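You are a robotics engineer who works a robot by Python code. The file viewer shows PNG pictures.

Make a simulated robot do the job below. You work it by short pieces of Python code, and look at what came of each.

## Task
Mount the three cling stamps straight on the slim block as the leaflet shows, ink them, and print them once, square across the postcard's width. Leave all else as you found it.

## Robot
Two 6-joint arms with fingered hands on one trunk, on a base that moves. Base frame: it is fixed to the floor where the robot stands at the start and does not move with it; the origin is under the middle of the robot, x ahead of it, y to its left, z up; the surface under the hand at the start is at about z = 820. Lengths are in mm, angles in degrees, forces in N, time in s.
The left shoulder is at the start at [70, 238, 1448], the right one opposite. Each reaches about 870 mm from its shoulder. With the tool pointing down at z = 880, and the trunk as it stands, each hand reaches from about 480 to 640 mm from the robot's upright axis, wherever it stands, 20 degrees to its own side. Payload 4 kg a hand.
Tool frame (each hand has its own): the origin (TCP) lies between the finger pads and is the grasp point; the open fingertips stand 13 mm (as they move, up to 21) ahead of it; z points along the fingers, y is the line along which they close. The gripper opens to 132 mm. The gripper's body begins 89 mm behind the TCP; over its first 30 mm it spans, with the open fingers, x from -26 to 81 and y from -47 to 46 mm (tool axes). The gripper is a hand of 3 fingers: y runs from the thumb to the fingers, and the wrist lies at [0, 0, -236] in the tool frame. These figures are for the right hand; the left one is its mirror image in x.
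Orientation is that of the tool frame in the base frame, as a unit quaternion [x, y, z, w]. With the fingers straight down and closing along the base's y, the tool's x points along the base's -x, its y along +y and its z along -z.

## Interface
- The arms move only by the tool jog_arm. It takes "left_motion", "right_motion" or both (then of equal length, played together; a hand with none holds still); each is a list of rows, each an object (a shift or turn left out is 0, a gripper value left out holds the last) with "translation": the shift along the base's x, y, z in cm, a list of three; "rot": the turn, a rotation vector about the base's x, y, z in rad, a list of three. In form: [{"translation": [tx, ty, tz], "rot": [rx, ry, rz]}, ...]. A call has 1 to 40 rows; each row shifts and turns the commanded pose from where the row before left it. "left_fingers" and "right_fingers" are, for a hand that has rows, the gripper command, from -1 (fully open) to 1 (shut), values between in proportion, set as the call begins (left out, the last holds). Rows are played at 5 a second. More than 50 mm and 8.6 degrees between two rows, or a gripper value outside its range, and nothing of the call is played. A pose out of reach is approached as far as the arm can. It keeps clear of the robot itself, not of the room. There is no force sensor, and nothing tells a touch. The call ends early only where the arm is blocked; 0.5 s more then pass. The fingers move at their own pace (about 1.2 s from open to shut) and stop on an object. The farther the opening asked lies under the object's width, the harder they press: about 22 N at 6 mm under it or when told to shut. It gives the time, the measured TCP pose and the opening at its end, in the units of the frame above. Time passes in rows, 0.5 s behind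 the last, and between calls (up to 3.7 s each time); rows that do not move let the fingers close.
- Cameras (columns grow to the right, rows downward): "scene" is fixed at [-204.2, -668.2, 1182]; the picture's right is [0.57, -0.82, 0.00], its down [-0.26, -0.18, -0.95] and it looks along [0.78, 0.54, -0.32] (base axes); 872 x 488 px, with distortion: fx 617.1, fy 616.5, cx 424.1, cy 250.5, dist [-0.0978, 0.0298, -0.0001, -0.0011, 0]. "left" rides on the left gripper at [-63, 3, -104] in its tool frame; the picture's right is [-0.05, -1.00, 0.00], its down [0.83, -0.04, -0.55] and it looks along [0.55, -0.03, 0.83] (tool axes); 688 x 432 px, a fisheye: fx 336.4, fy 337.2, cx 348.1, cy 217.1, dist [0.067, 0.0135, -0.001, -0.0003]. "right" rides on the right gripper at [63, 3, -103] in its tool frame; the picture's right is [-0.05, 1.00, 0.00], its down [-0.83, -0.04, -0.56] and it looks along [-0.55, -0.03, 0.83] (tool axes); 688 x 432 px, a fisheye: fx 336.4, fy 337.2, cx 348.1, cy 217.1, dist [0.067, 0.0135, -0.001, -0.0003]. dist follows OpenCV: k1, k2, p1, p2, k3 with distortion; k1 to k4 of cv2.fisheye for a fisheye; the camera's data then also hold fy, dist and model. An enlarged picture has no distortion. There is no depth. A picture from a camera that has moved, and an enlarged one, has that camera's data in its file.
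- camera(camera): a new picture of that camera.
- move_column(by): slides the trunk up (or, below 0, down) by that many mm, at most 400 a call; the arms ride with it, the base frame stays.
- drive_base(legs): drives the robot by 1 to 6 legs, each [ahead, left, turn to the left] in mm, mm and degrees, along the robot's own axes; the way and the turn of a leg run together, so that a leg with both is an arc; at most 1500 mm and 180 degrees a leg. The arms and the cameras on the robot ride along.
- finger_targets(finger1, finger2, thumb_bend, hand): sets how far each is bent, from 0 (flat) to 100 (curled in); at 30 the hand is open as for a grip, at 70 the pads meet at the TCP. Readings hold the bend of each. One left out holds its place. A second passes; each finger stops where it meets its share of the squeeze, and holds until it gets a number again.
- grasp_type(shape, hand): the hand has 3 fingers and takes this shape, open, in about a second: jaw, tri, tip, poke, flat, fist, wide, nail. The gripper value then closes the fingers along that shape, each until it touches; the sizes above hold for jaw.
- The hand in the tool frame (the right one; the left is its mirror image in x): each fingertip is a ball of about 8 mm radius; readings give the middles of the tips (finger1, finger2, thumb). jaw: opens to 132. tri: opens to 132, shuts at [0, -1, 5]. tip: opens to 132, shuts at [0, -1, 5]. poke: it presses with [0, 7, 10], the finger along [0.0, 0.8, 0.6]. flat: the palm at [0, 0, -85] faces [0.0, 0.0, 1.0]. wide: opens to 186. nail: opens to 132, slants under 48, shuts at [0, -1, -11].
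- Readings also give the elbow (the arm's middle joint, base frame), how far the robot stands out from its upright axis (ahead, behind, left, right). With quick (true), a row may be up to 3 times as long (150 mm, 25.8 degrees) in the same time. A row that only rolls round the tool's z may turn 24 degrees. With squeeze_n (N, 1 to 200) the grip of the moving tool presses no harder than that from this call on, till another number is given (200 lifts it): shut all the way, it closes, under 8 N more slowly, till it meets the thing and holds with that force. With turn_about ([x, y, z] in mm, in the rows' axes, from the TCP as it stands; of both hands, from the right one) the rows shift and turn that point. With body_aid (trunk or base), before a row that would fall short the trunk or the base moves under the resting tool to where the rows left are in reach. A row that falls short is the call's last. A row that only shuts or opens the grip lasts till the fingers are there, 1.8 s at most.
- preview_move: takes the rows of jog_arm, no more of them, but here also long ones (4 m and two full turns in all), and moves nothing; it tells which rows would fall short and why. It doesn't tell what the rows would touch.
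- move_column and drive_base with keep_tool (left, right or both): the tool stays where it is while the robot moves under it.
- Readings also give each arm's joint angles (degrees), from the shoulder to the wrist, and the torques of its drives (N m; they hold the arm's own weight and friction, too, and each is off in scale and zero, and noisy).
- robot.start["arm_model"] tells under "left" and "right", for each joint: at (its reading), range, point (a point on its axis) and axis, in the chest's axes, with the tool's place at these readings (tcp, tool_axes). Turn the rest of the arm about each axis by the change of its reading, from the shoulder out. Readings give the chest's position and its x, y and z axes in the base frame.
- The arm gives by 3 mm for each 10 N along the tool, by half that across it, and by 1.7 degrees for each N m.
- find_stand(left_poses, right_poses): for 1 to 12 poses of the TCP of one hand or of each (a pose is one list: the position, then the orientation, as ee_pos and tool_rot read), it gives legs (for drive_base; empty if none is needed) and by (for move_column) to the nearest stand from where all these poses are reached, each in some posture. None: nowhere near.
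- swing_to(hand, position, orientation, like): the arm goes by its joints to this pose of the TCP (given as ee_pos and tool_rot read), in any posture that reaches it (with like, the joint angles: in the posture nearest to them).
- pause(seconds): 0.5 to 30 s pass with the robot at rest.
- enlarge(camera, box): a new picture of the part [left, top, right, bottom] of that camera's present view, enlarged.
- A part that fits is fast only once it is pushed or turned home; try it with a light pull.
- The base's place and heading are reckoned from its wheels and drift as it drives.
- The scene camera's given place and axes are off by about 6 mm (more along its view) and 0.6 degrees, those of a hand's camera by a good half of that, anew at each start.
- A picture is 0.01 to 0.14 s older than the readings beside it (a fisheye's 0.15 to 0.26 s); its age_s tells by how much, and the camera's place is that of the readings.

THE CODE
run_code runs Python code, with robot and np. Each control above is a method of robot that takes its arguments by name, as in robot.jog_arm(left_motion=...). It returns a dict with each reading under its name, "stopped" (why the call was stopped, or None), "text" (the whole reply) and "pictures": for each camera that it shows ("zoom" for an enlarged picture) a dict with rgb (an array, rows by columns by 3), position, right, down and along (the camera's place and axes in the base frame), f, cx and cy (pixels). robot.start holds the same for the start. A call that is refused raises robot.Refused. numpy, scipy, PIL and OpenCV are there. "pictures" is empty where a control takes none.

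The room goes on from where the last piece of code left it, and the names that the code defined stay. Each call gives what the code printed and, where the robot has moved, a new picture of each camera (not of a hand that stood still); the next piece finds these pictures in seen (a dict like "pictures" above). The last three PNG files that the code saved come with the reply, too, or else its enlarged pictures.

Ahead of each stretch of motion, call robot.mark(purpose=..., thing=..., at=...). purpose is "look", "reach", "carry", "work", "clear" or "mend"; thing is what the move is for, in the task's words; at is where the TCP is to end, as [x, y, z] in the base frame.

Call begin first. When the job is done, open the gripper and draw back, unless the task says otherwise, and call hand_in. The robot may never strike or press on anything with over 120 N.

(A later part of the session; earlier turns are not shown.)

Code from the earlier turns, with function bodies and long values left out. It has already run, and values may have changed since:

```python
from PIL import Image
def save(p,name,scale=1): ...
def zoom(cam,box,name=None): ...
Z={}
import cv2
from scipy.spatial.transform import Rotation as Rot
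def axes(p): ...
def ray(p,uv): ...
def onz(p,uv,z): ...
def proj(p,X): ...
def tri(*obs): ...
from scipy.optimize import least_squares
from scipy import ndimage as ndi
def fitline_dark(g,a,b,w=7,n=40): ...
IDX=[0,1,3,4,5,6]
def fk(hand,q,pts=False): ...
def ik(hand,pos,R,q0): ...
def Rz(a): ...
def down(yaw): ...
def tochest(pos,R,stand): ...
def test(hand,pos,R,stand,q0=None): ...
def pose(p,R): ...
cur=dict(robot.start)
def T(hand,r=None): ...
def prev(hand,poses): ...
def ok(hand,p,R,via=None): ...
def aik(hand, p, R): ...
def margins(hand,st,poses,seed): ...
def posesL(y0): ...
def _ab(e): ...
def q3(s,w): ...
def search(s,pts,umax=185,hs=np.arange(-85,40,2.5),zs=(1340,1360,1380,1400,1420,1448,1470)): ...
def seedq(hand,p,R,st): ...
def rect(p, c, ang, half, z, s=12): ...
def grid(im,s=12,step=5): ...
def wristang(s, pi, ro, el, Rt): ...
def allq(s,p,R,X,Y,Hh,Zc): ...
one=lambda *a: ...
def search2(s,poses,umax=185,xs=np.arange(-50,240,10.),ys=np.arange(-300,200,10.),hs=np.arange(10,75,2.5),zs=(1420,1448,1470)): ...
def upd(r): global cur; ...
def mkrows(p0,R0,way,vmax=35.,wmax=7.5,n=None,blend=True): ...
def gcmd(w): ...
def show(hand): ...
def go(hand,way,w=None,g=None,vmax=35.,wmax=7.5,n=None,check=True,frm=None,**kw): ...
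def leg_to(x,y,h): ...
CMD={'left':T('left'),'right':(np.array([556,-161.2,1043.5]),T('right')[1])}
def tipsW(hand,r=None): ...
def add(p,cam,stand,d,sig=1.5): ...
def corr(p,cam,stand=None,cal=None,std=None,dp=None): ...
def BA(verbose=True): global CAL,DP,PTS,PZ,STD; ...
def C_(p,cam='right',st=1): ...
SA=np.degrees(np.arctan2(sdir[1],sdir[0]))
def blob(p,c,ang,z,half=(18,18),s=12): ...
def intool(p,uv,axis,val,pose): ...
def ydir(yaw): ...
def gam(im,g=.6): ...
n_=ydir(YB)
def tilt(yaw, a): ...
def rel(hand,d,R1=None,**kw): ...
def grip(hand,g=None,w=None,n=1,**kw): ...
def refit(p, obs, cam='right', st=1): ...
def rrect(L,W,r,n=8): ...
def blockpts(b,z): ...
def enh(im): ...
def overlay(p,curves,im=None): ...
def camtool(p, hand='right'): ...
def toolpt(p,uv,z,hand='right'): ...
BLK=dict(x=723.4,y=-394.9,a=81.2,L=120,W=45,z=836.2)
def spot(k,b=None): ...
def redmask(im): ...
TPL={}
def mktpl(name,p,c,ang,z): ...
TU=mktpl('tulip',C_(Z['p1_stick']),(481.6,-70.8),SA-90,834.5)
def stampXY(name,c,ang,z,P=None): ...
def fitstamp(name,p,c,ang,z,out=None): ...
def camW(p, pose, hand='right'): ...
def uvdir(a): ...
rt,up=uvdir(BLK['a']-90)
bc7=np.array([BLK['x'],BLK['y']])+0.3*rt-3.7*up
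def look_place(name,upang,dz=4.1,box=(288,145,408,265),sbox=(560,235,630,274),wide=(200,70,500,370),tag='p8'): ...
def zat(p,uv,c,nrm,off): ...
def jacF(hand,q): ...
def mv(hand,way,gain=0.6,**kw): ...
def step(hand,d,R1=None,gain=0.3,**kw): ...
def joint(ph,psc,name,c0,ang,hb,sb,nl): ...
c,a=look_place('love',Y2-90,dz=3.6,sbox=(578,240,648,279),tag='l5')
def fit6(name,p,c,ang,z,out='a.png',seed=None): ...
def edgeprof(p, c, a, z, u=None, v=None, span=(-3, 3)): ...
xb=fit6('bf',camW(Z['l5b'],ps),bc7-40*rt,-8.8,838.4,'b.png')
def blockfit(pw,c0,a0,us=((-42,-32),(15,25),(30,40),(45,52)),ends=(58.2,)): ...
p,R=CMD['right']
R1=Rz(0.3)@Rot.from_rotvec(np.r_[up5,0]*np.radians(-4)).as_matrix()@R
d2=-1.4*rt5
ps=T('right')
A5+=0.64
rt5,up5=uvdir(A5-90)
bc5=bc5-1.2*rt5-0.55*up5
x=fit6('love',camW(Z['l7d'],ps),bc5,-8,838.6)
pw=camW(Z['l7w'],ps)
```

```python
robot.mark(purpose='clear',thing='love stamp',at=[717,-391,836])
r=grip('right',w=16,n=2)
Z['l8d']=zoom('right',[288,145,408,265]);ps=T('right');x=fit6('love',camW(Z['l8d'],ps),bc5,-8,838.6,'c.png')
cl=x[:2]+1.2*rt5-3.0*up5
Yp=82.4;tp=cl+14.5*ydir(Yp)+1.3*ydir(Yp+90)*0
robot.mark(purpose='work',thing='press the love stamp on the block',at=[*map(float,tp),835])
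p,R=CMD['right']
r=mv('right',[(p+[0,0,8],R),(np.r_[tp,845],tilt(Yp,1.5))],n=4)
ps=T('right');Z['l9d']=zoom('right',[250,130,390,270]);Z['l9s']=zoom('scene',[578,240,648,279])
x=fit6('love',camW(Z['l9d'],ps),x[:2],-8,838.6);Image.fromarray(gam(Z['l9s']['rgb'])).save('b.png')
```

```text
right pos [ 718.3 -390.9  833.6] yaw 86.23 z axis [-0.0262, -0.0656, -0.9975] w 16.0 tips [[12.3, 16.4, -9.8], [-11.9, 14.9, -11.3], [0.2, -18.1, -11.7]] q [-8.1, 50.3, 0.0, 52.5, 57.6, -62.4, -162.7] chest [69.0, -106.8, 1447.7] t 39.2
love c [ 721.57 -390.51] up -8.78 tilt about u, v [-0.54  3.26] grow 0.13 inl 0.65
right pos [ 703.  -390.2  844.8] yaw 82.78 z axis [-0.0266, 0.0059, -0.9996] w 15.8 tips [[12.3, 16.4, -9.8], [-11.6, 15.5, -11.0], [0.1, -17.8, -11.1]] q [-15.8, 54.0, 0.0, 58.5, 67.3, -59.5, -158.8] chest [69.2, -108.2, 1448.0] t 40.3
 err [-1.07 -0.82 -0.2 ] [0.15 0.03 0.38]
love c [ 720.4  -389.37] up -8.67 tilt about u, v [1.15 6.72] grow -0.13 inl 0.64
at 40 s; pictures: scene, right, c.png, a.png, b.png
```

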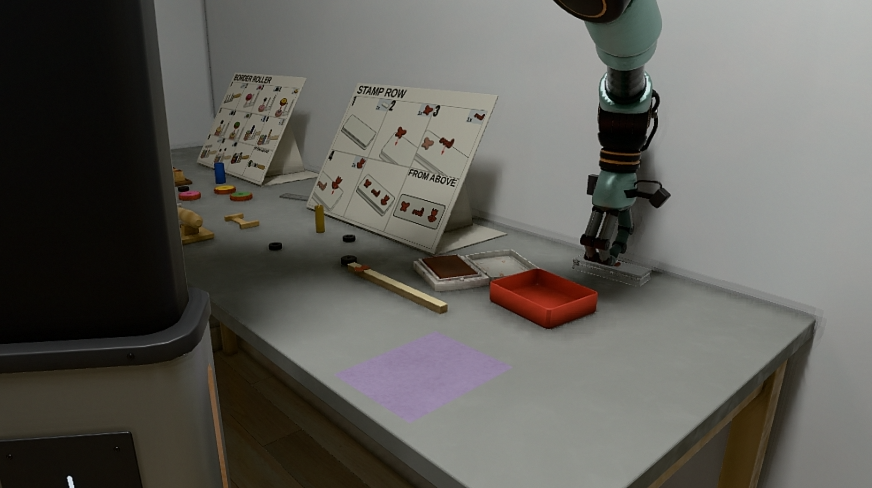

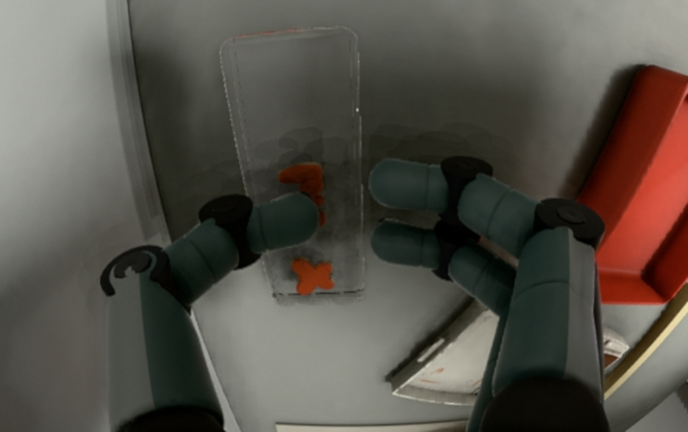

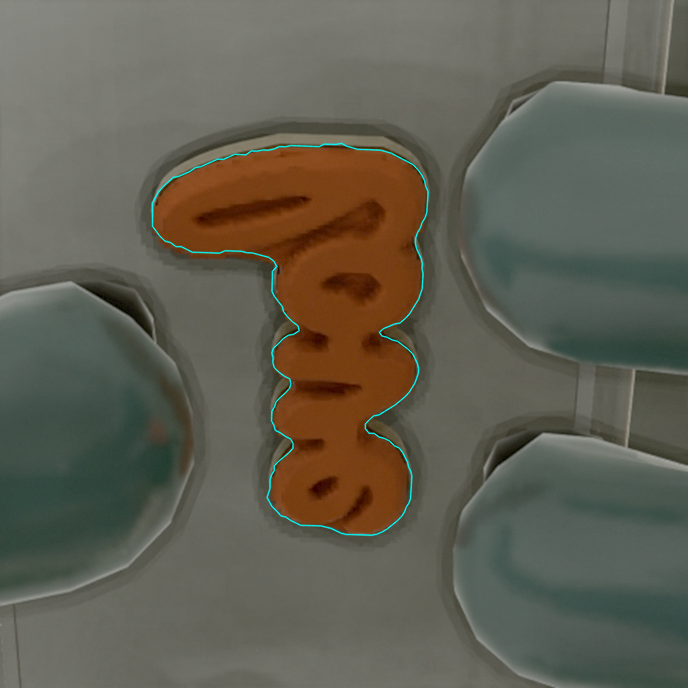

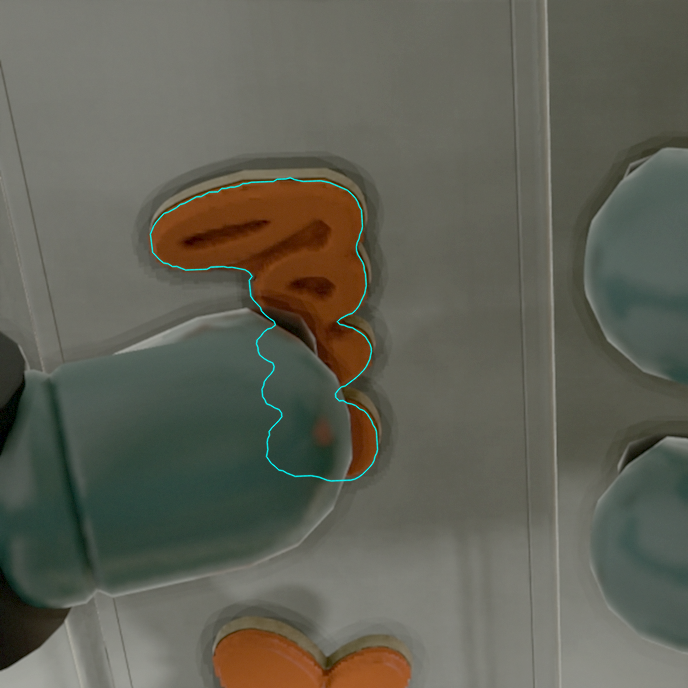

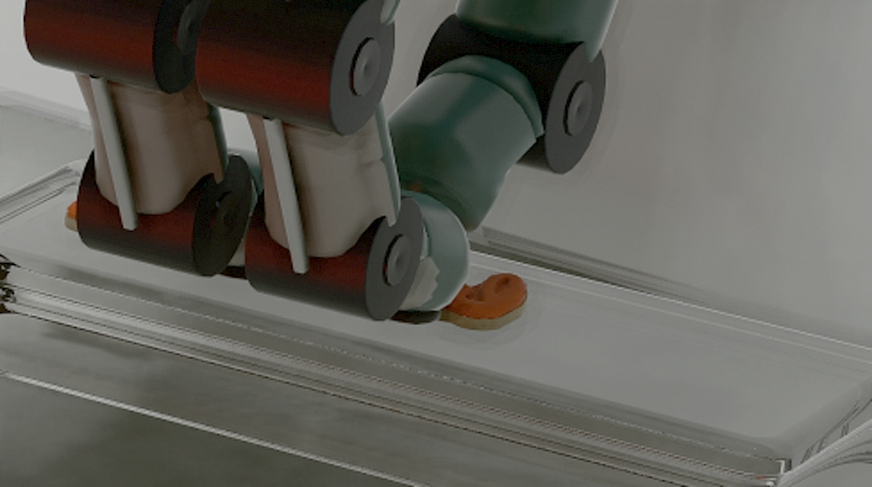

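```python
Z['l9w']=zoom('right',[160,15,460,315]);pw=camW(Z['l9w'],ps)
k=blockfit(pw,bc5,A5,us=((-42,-32),(20,28),(30,40),(45,52)))
c,a=fitstamp('love',camW(Z['l9d'],ps),x[:2],-8.5,838.4)
Z['l9b']=zoom('right',[270,230,360,320]);cb,ab=fitstamp('bf',camW(Z['l9b'],ps),bc5-40*rt5,-8,838.4)
print('love',(c-bc5)@rt5,(c-bc5)@up5,a-A5+90,'bf',(cb-bc5)@rt5,(cb-bc5)@up5,ab-A5+90)
Image.fromarray(grid(enh(rect(pw,bc5,A5-90,(70,32),834.8,8)),8,10)).save('c.png')
```

```text
edges [22.42 22.5  22.5  22.58] [-23.83 -23.83 -23.75 -23.75] v0 -0.67 angle 0.07
love centre [ 720.42 -389.65] up -9.34 inliers 0.57 grow -0.23
bf centre [ 725.96 -347.62] up -7.7 inliers 0.72 grow -0.29
love -0.951829101025445 -0.5055659006449478 -1.7301825792638823 bf -43.35026626187036 -0.5829729658024477 -0.0930582579003385
at 40 s; pictures: c.png
```

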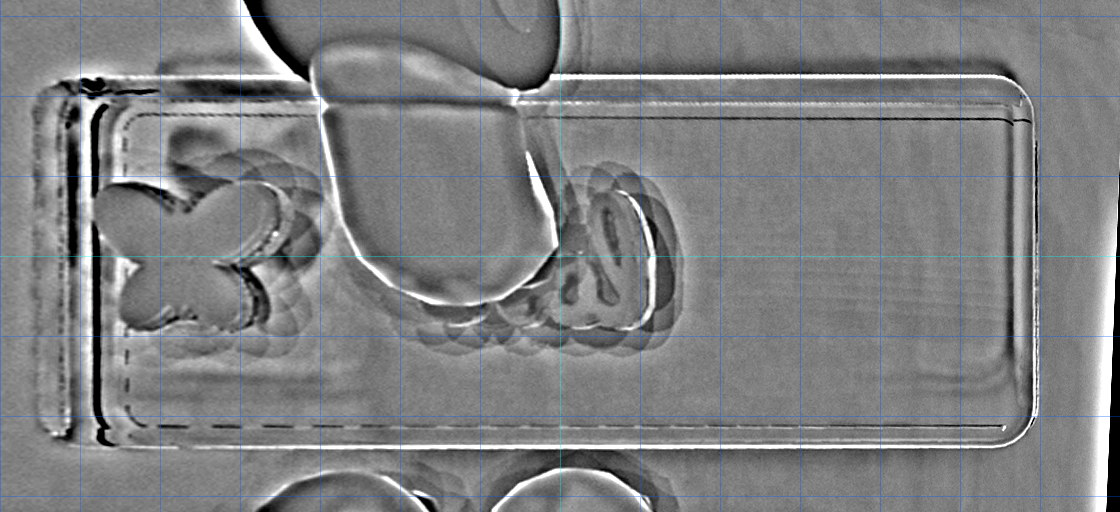

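```python
def fz(hand,q0):
    J=jacF(hand,cur[hand+'_joint angles']);return -(np.array(cur[hand+'_joint torques'])-q0)[IDX]@J[2]/(J[2]@J[2])
q0=np.array(cur['right_joint torques'])
r=step('right',[0,0,-13.5],n=6,gain=0,squeeze_n=200);print('force',fz('right',q0))
Z['l10s']=zoom('scene',[578,240,648,279]);Image.fromarray(gam(Z['l10s']['rgb'])).save('b.png')
Z['l10d']=zoom('right',[250,130,390,270]);Image.fromarray(gam(Z['l10d']['rgb'])).save('a.png')
```

```text
right pos [ 705.  -388.3  835.9] yaw 82.87 z axis [-0.0196, 0.0041, -0.9998] w 16.4 tips [[12.3, 16.4, -9.8], [-11.6, 15.5, -11.0], [-0.4, -15.3, -13.8]] q [-13.4, 52.3, 0.0, 55.4, 65.5, -59.0, -160.7] chest [68.0, -105.8, 1448.3] t 42.0
 err [1.57 1.57 4.52] [-0.05 -0.39  0.24]
force 13.321258287301317
at 42 s; pictures: scene, right, b.png, a.png
```

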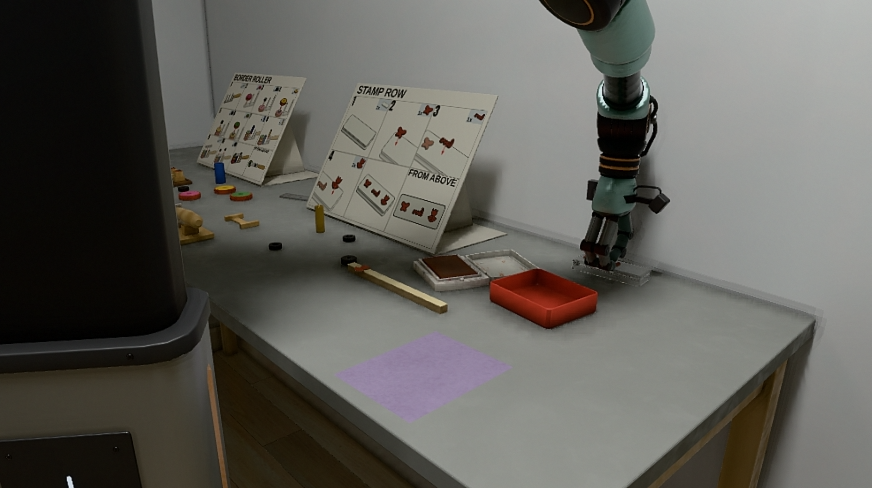

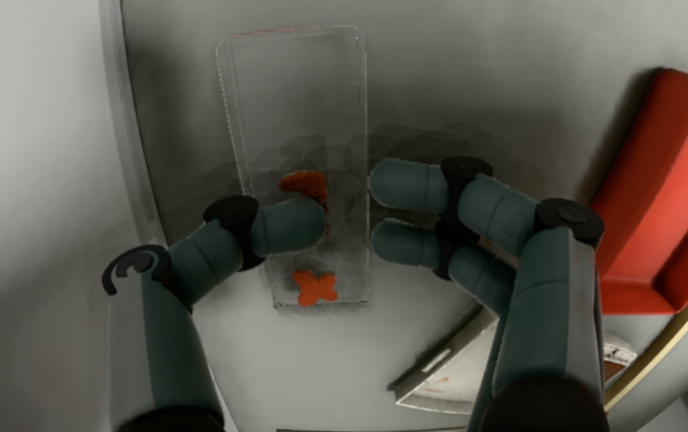

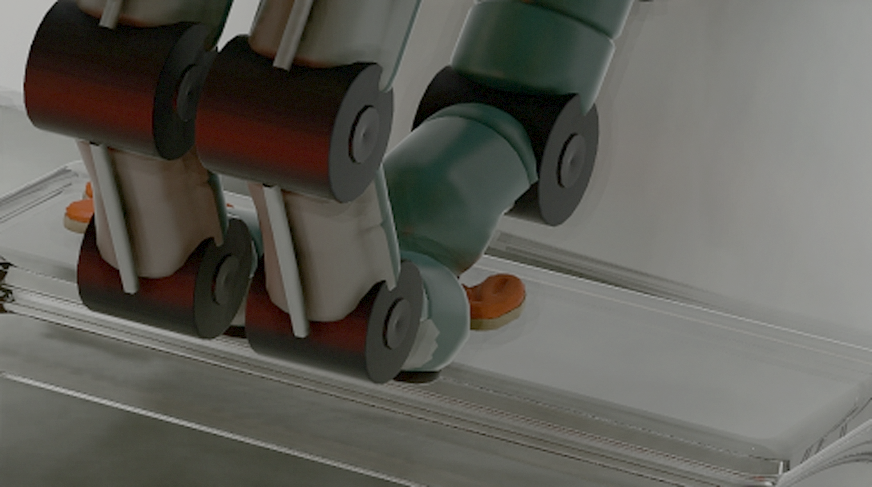

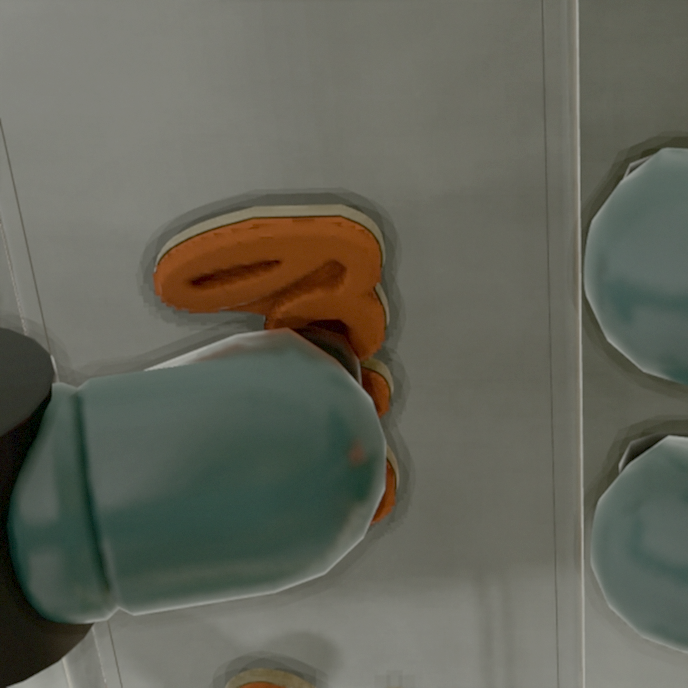

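```python
ru,uu=uvdir(SA-90);gt=TU-0.6*n_+2.0*uu
YT=SA
robot.mark(purpose='reach',thing='tulip stamp',at=[*map(float,gt),830])
p,R=CMD['right']
r=mv('right',[(p+[0,0,24],R),(p+[-28,14,56],tilt(81,1)),(np.r_[gt+[35,-50],886],tilt(YT,1)),(np.r_[gt,862],tilt(YT,1)),(np.r_[gt,839],tilt(YT,1))],w=24,vmax=36)
Z['t1a']=zoom('right',[278,130,418,270]);Image.fromarray(gam(Z['t1a']['rgb'])).save('a.png')
Z['t1s']=zoom('scene',[328,243,398,282]);Image.fromarray(gam(Z['t1s']['rgb'])).save('b.png')
Z['t1b']=zoom('scene',[570,245,660,295]);Image.fromarray(gam(Z['t1b']['rgb'])).save('c.png')
```

```text
right pos [482.7 -69.9 838.8] yaw 76.35 z axis [-0.0209, 0.0039, -0.9998] w 24.5 tips [[12.8, 19.9, -9.7], [-11.7, 19.8, -9.9], [0.0, -21.9, -12.6]] q [-15.7, 5.9, 0.0, 100.7, 6.7, -85.6, -121.0] chest [69.5, -106.6, 1447.7] t 45.3
 err [-0.53  1.17 -0.2 ] [-0.01  0.23  0.25]
at 45 s; pictures: scene, right, a.png, b.png, c.png
```

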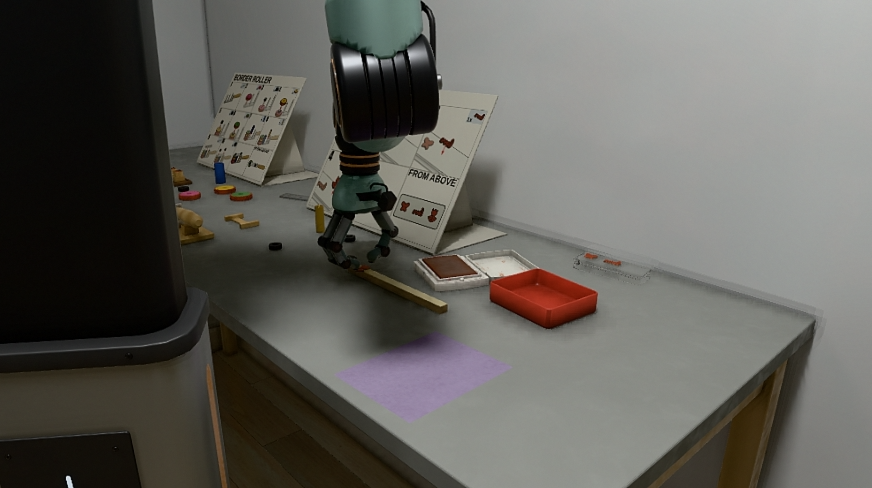

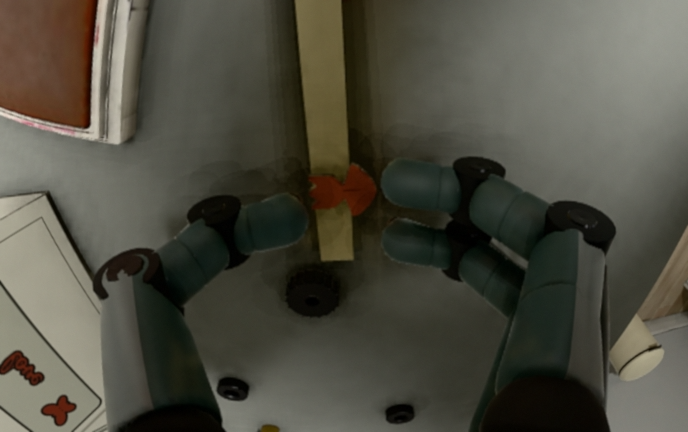

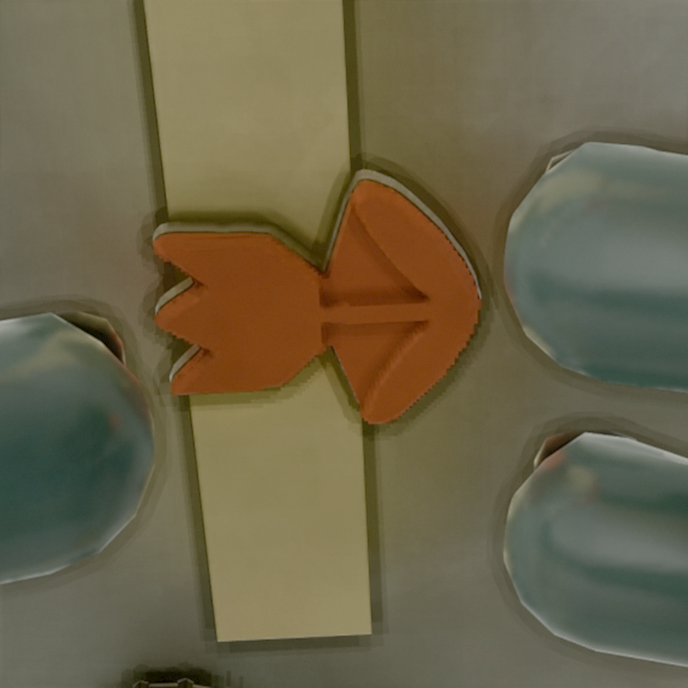

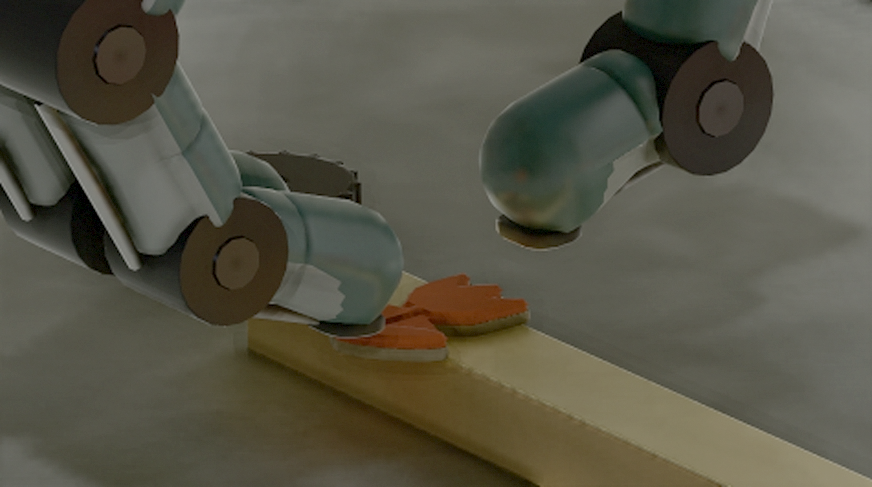

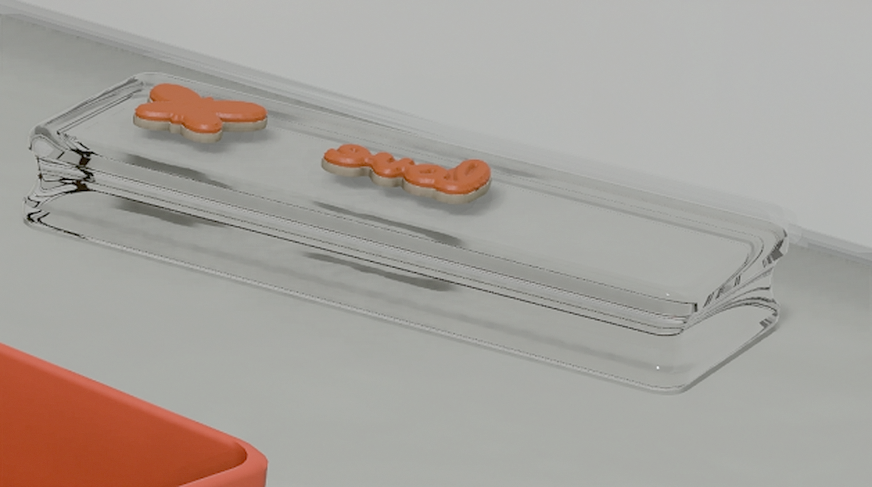

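```python
def joint2(ph,psc,name,c0,ang,hb,sb,nl,idx):
    ps=T('right');sc=corr(psc,'scene');ct=camtool(ph)
    Bt=np.array([onz(ct,uv,z) for uv,z in zip(hb,(-11.4,-11.4,-12.2))]);print('balls in tool',Bt)
    zst=PZ['stick']+2.4
    c,a=fitstamp(name,camW(ph,ps),c0,ang,zst,'a.png');uvc=proj(camW(ph,ps),[*c,zst])[0]
    def f(d):
        q=(ps[0]+d,ps[1])
        return np.r_[((proj(sc,(q[0]+Bt@q[1].T)[idx])-np.array(sb))/4).ravel(),(onz(camW(ph,q),uvc,zst)[:2]-c0)/.4,d/2]
    s=least_squares(f,np.zeros(3));d=s.x;print('hand offset',d,'res',s.fun[:-3])
    q=(ps[0]+d,ps[1]);c=onz(camW(ph,q),uvc,zst)[:2];B=q[0]+Bt@q[1].T;mid=((B[0]+B[1])/2+B[2])/2
    print('ball heights',B[:,2]-PZ['stick'])
    for b,uv in zip(B[idx],nl):
        o,dd=ray(sc,uv);h=dd[:2]/np.linalg.norm(dd[:2]);t=((b[:2]-o[:2])@h-4.5)/(dd[:2]@h);print(' nail low over stick',round((o+dd*t)[2]-PZ['stick'],2))
    r_,u_=uvdir(a);print('pinch middle in stamp frame',(mid[:2]-c)@r_,(mid[:2]-c)@u_)
    return c,a,mid
sh=onz(corr(Z['t1s'],'scene'),(529,322),832)-onz(corr(Z['s_tu'],'scene'),(441,204),832);print(sh)
c,a,mid=joint2(Z['t1a'],Z['t1s'],'tulip',TU+sh[:2]*.5,SA-90,[(631,264),(617,545),(34,448)],[(338,262),(541,168)],[(350,338),(540,249)],[0,2])
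sc=corr(Z['t1s'],'scene');Image.fromarray(overlay(sc,[(stampXY('tulip',c,a,832),(0,255,255))],gam(sc['rgb']))).save('b.png')
```

```text
[ 0.08 -0.09  0.  ]
balls in tool [[ 10.9   20.06 -11.4 ]
 [-12.51  20.2  -11.4 ]
 [ -1.4  -21.46 -12.2 ]]
tulip centre [484.26 -69.78] up -13.56 inliers 0.87 grow -0.17
hand offset [-1.9 -0.6 -1.2] res [-1.23  0.43  0.26 -0.86  0.63 -0.6 ]
ball heights [17.47 17.45 17.37]
 nail low over stick 9.28
 nail low over stick 7.52
pinch middle in stamp frame -1.301446997359293 -0.5330008524580521
at 45 s; pictures: a.png, b.png
```

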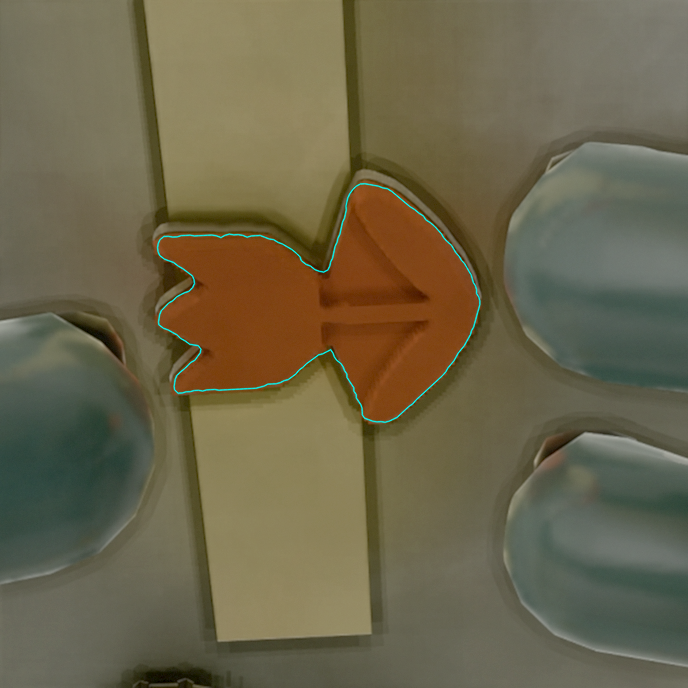

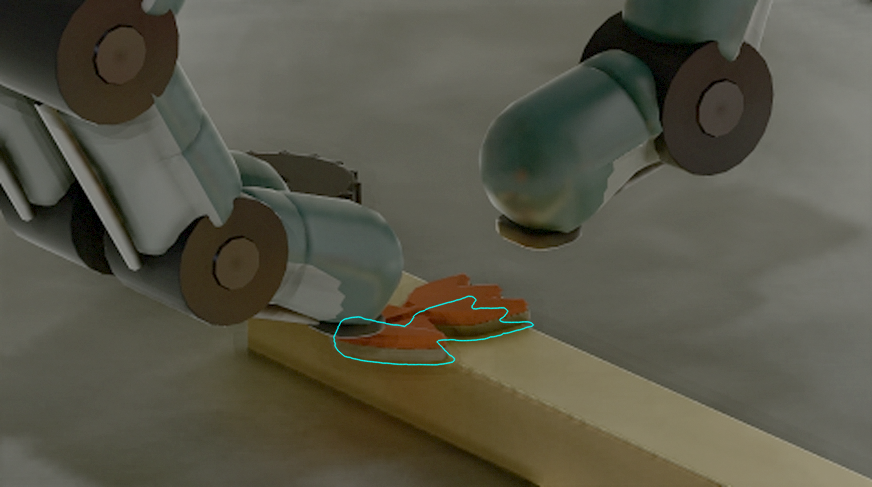

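```python
p,R=CMD['right'];d2=1.1*ru+2.4*uu;R1=tilt(YT+0.3,0.4)
r=mv('right',[(p+np.r_[d2,-3],R1),(p+np.r_[d2,-7.6],R1)],n=3,gain=.3)
Z['t2a']=zoom('right',[278,130,418,270]);Image.fromarray(gam(Z['t2a']['rgb'])).save('a.png')
Z['t2s']=zoom('scene',[328,243,398,282]);Image.fromarray(gam(Z['t2s']['rgb'])).save('b.png')
```

```text
right pos [485.1 -71.5 832. ] yaw 76.19 z axis [-0.0084, 0.001, -1.0] w 24.5 tips [[12.8, 19.9, -9.7], [-11.7, 19.8, -9.9], [0.0, -21.9, -12.6]] q [-15.6, 6.0, 0.0, 99.3, 6.2, -83.9, -121.1] chest [68.6, -105.0, 1447.2] t 46.4
 err [0.12 0.51 0.72] [-0.04  0.09 -0.21]
at 46 s; pictures: scene, right, a.png, b.png
```

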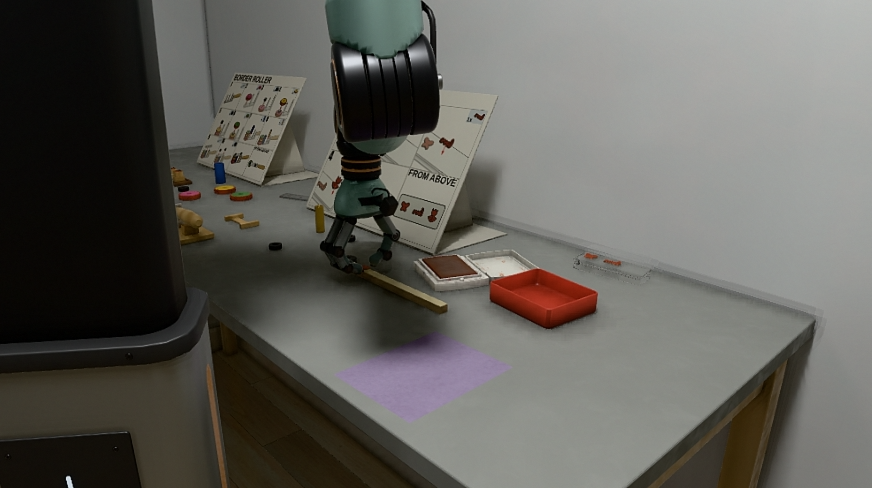

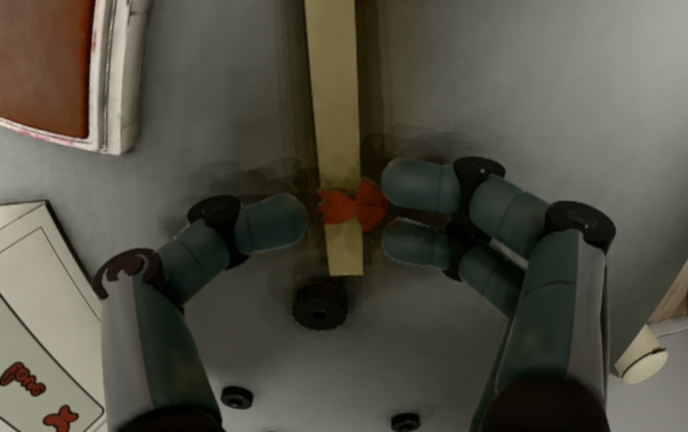

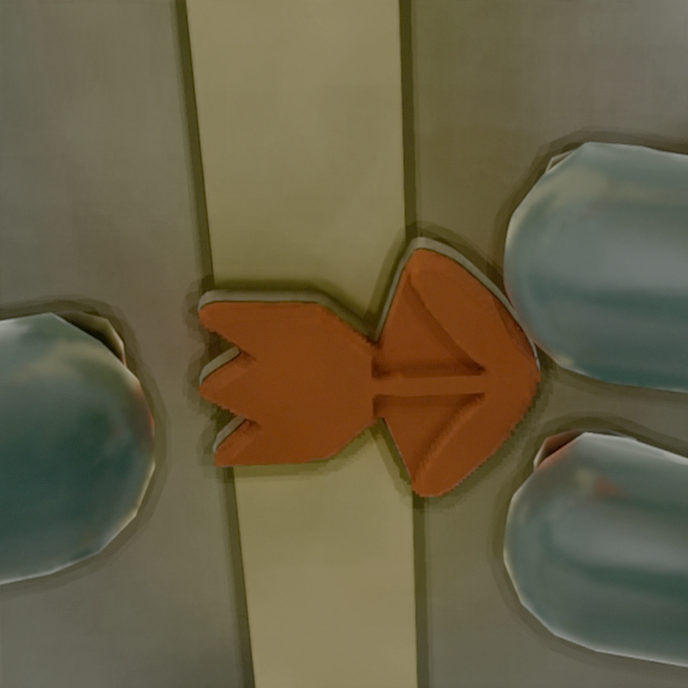

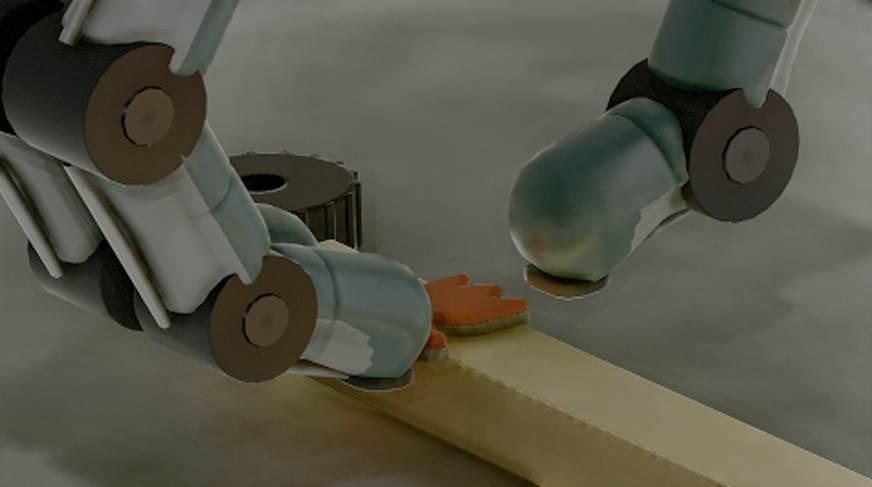

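```python
c,a,mid=joint2(Z['t2a'],Z['t2s'],'tulip',TU+np.array([-0.3,0.5]),SA-90,[(631,264),(617,545),(34,448)],[(366,315),(570,217)],[(380,391),(567,298)],[0,2])
sc=corr(Z['t2s'],'scene');Image.fromarray(overlay(sc,[(stampXY('tulip',c,a,832),(0,255,255))],gam(sc['rgb']))).save('b.png')
```

```text
balls in tool [[ 10.9   20.06 -11.4 ]
 [-12.51  20.2  -11.4 ]
 [ -1.4  -21.46 -12.2 ]]
tulip centre [483.61 -67.97] up -13.76 inliers 0.87 grow -0.22
hand offset [-1.64 -1.45 -1.53] res [-0.76  0.65  0.21 -0.97  0.4  -0.23]
ball heights [10.08 10.06 10.52]
 nail low over stick 1.99
 nail low over stick 0.59
pinch middle in stamp frame 1.0169188433237786 3.0641815479250796
at 46 s; pictures: a.png, b.png
```

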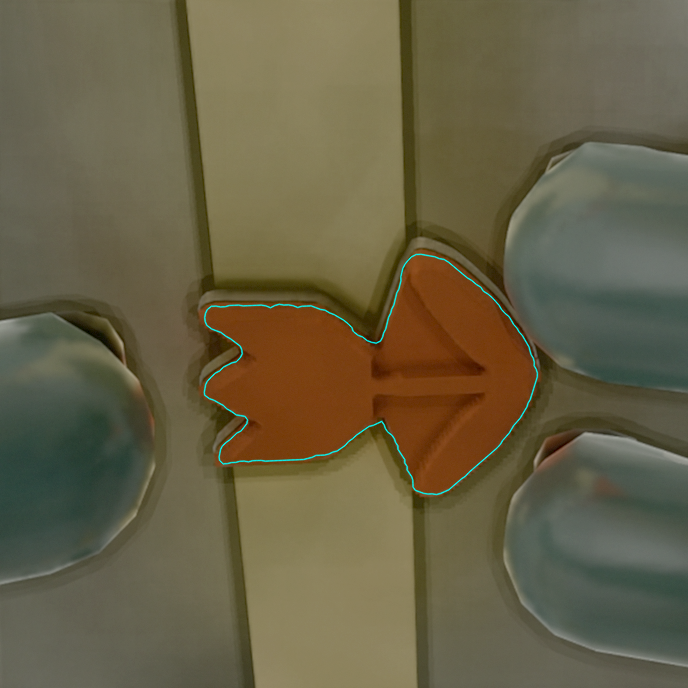

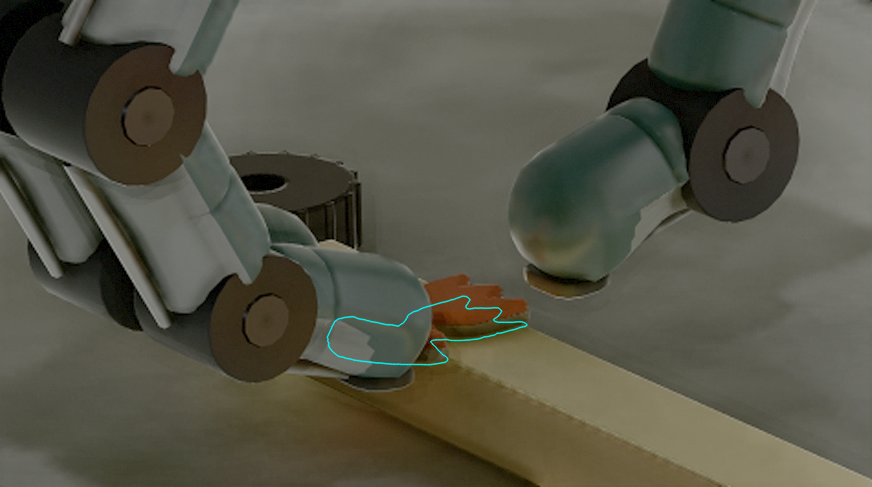

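```python
r=step('right',np.r_[-1.0*ru-0.9*uu,-0.5],n=1)
r=grip('right',g=1,squeeze_n=5)
Z['t3a']=zoom('right',[278,130,418,270]);Image.fromarray(gam(Z['t3a']['rgb'])).save('a.png')
Z['t3s']=zoom('scene',[328,243,398,282]);Image.fromarray(gam(Z['t3s']['rgb'])).save('b.png')
```

```text
right pos [484.8 -71.5 830.9] yaw 76.19 z axis [-0.0084, 0.001, -1.0] w 24.5 tips [[12.8, 19.9, -9.7], [-11.7, 19.8, -9.9], [0.0, -21.9, -12.6]] q [-15.6, 5.8, 0.0, 99.2, 6.0, -83.8, -121.1] chest [68.6, -105.1, 1447.2] t 46.7
 err [ 0.42 -0.83 -0.1 ] [-0.03  0.07 -0.15]
right pos [484.5 -68.9 831.2] yaw 76.19 z axis [-0.0084, 0.001, -1.0] w 14.4 tips [[11.9, 14.3, -11.1], [-12.6, 15.7, -11.0], [0.9, -18.1, -11.7]] q [-15.5, 5.7, 0.0, 99.1, 6.0, -83.7, -121.1] chest [68.2, -104.8, 1447.3] t 48.5
at 49 s; pictures: scene, right, a.png, b.png
```

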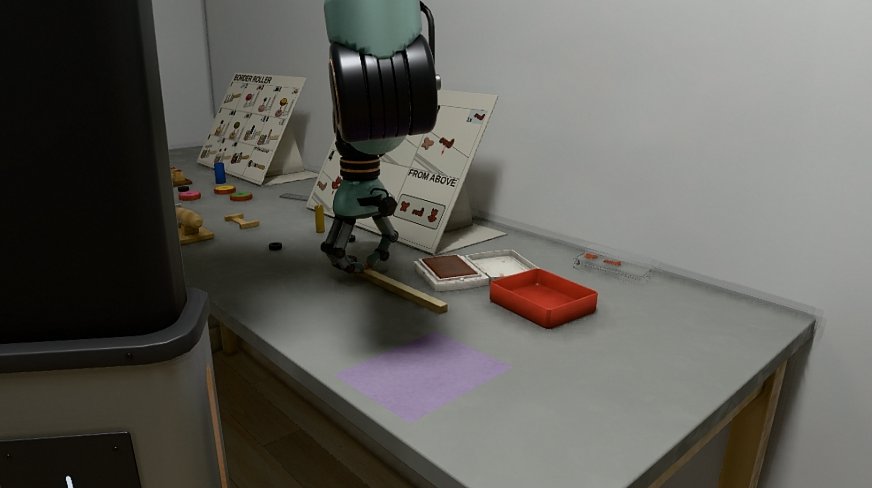

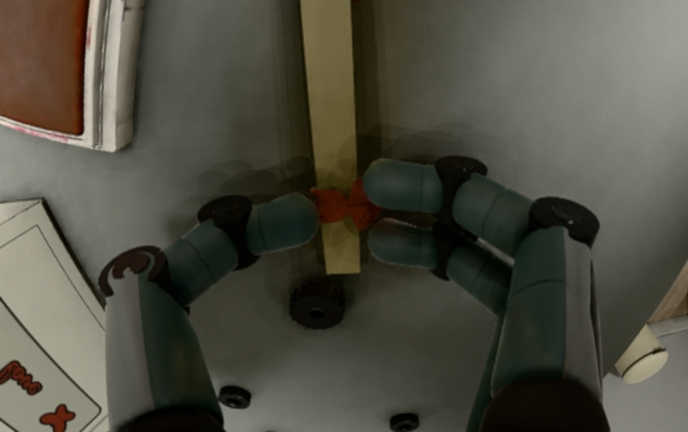

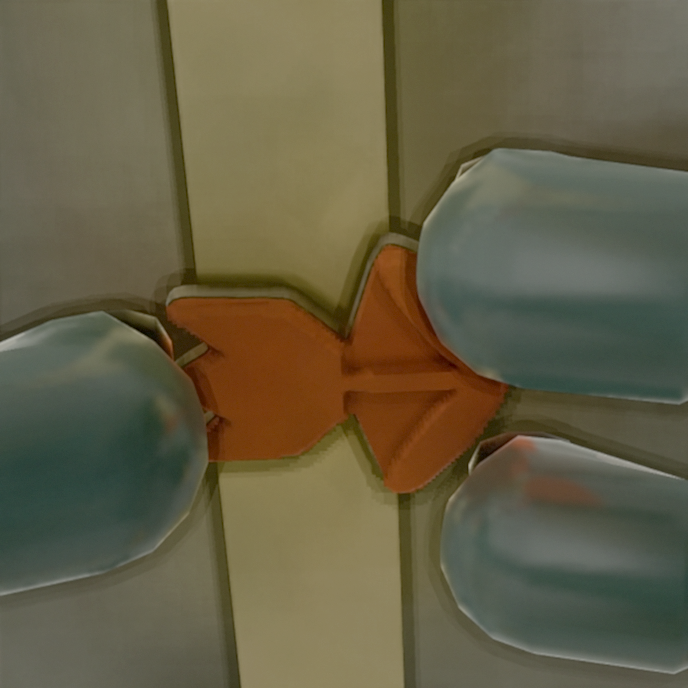

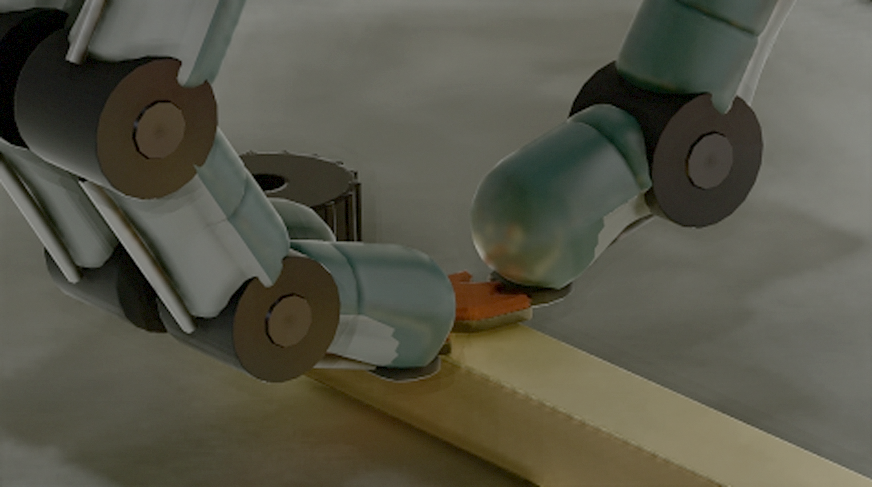

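```python
robot.mark(purpose='carry',thing='tulip stamp',at=[484,-70,837])
r=step('right',[0,0,6],n=3,gain=.2)
Z['t4a']=zoom('right',[278,130,418,270]);ps=T('right')
x=fit6('tulip',camW(Z['t4a'],ps),ps[0][:2],SA-90,ps[0][2]+3.6);print((np.r_[x[:2],ps[0][2]+3.6]-ps[0])@ps[1])
Z['t4s']=zoom('scene',[328,243,398,282]);Image.fromarray(gam(Z['t4s']['rgb'])).save('b.png')
```

```text
right pos [483.4 -72.2 835.2] yaw 76.19 z axis [-0.0084, 0.001, -1.0] w 14.1 tips [[11.9, 14.3, -11.1], [-12.6, 15.7, -11.0], [0.9, -18.1, -11.7]] q [-15.7, 5.9, 0.0, 100.2, 6.2, -84.6, -121.0] chest [68.5, -105.0, 1447.2] t 49.6
 err [-1.11 -1.28 -1.77] [-0.02  0.05 -0.1 ]
tulip c [484.05 -70.6 ] up -13.23 tilt about u, v [-1.96  2.78] grow 0.15 inl 0.52
[-1.71 -0.22 -3.6 ]
at 50 s; pictures: scene, right, a.png, b.png
```

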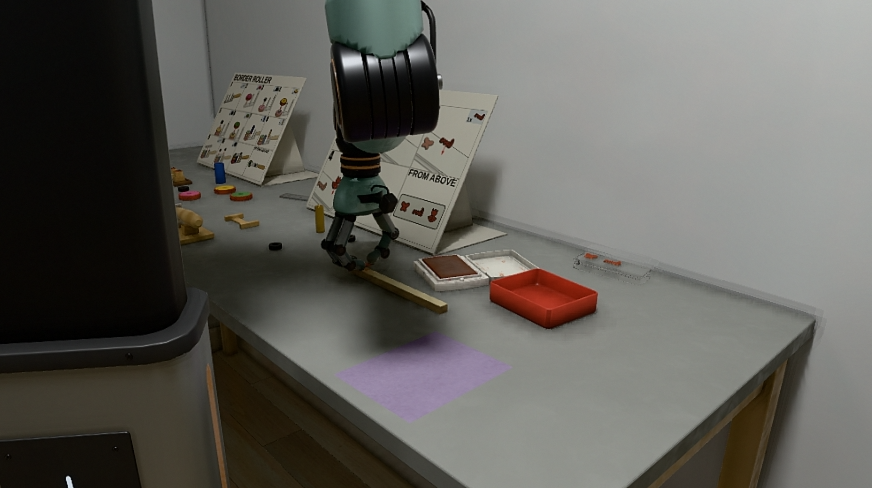

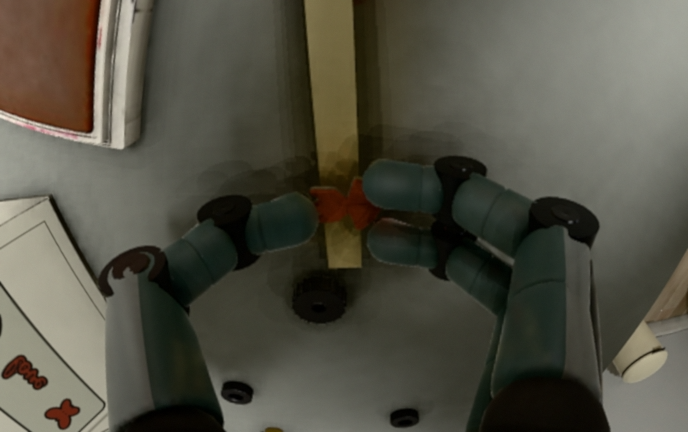

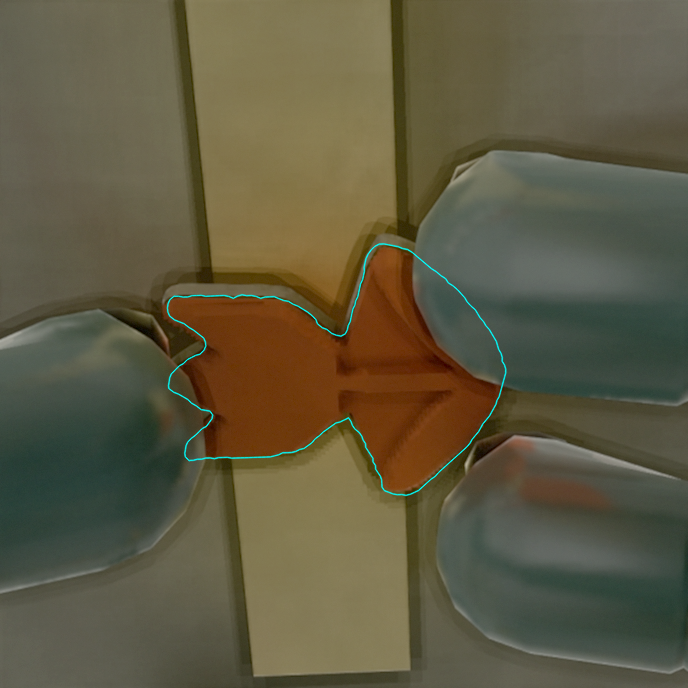

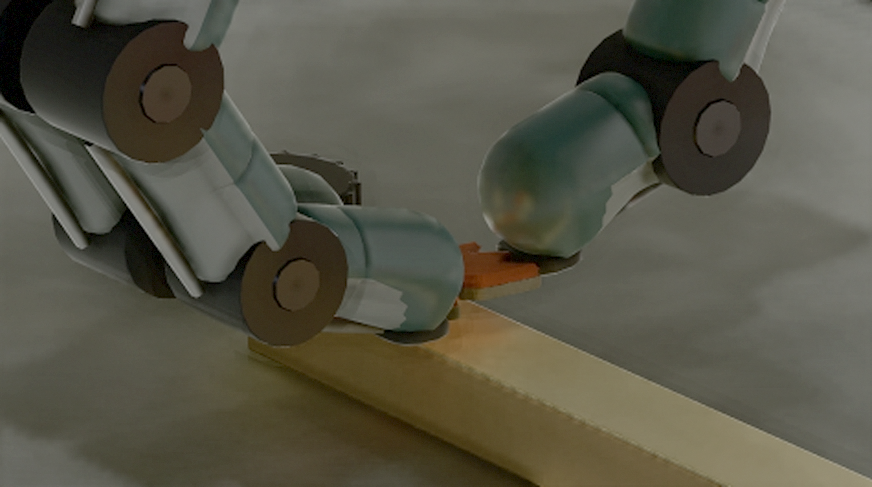

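```python
bc6=bc5-2.6*rt5-0.67*up5;Y3=A5-0.5
t3=bc6+40.6*rt5-(down(Y3)@np.array([-1.7,-0.2,0]))[:2];print(bc6,t3)
robot.mark(purpose='carry',thing='tulip stamp',at=[*map(float,t3),835])
p,R=CMD['right']
r=mv('right',[(p+[2,-3,28],R),(p+[35,-55,50],tilt(77,.4)),(np.r_[t3+[-45,40],884],tilt(Y3,.4)),(np.r_[t3+[-6,3],864],tilt(Y3,.4)),(np.r_[t3,842.5],tilt(Y3,.4))],vmax=32)
def look_t(tag,zs=None):
    ps=T('right');Z[tag+'d']=zoom('right',[288,145,408,265]);Z[tag+'w']=zoom('right',[200,70,500,370]);Z[tag+'s']=zoom('scene',[595,245,665,284])
    x=fit6('tulip',camW(Z[tag+'d'],ps),ps[0][:2],A5-90,zs or ps[0][2]+3.6);pw=camW(Z[tag+'w'],ps)
    k=blockfit(pw,bc6,A5,us=((-45,-35),(-25,-15),(-10,0),(52,56)))
    print('tulip in frame',(x[:2]-bc6)@rt5,(x[:2]-bc6)@up5,x[2]-(A5-90))
    Image.fromarray(grid(enh(rect(pw,bc6,A5-90,(70,32),834.8,8)),8,10)).save('c.png');Image.fromarray(gam(Z[tag+'s']['rgb'])).save('b.png');return x
if r: x=look_t('t5')
```

```text
[ 720.47 -388.  ] [ 714.66 -429.89]
right pos [ 715.3 -428.5  842.7] yaw 81.89 z axis [0.0002, 0.0028, -1.0] w 13.6 tips [[11.5, 14.0, -10.2], [-11.8, 15.8, -9.3], [0.9, -18.1, -11.7]] q [-14.0, 54.6, 0.0, 49.9, 71.0, -56.8, -166.5] chest [69.0, -106.6, 1447.8] t 54.3
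 err [0.64 1.39 0.2 ] [ 0.11 -0.41 -0.  ]
tulip c [ 715.5  -427.44] up -7.55 tilt about u, v [0.85 6.16] grow 0.17 inl 0.52
edges [23.75 23.58 23.58 23.67] [-21.08 -22.75 -22.42 -23.  ] v0 0.64 angle -0.46
tulip in frame 39.75668879608593 0.29954883287097317 0.06133262633121017
at 54 s; pictures: scene, right, a.png, c.png, b.png
```

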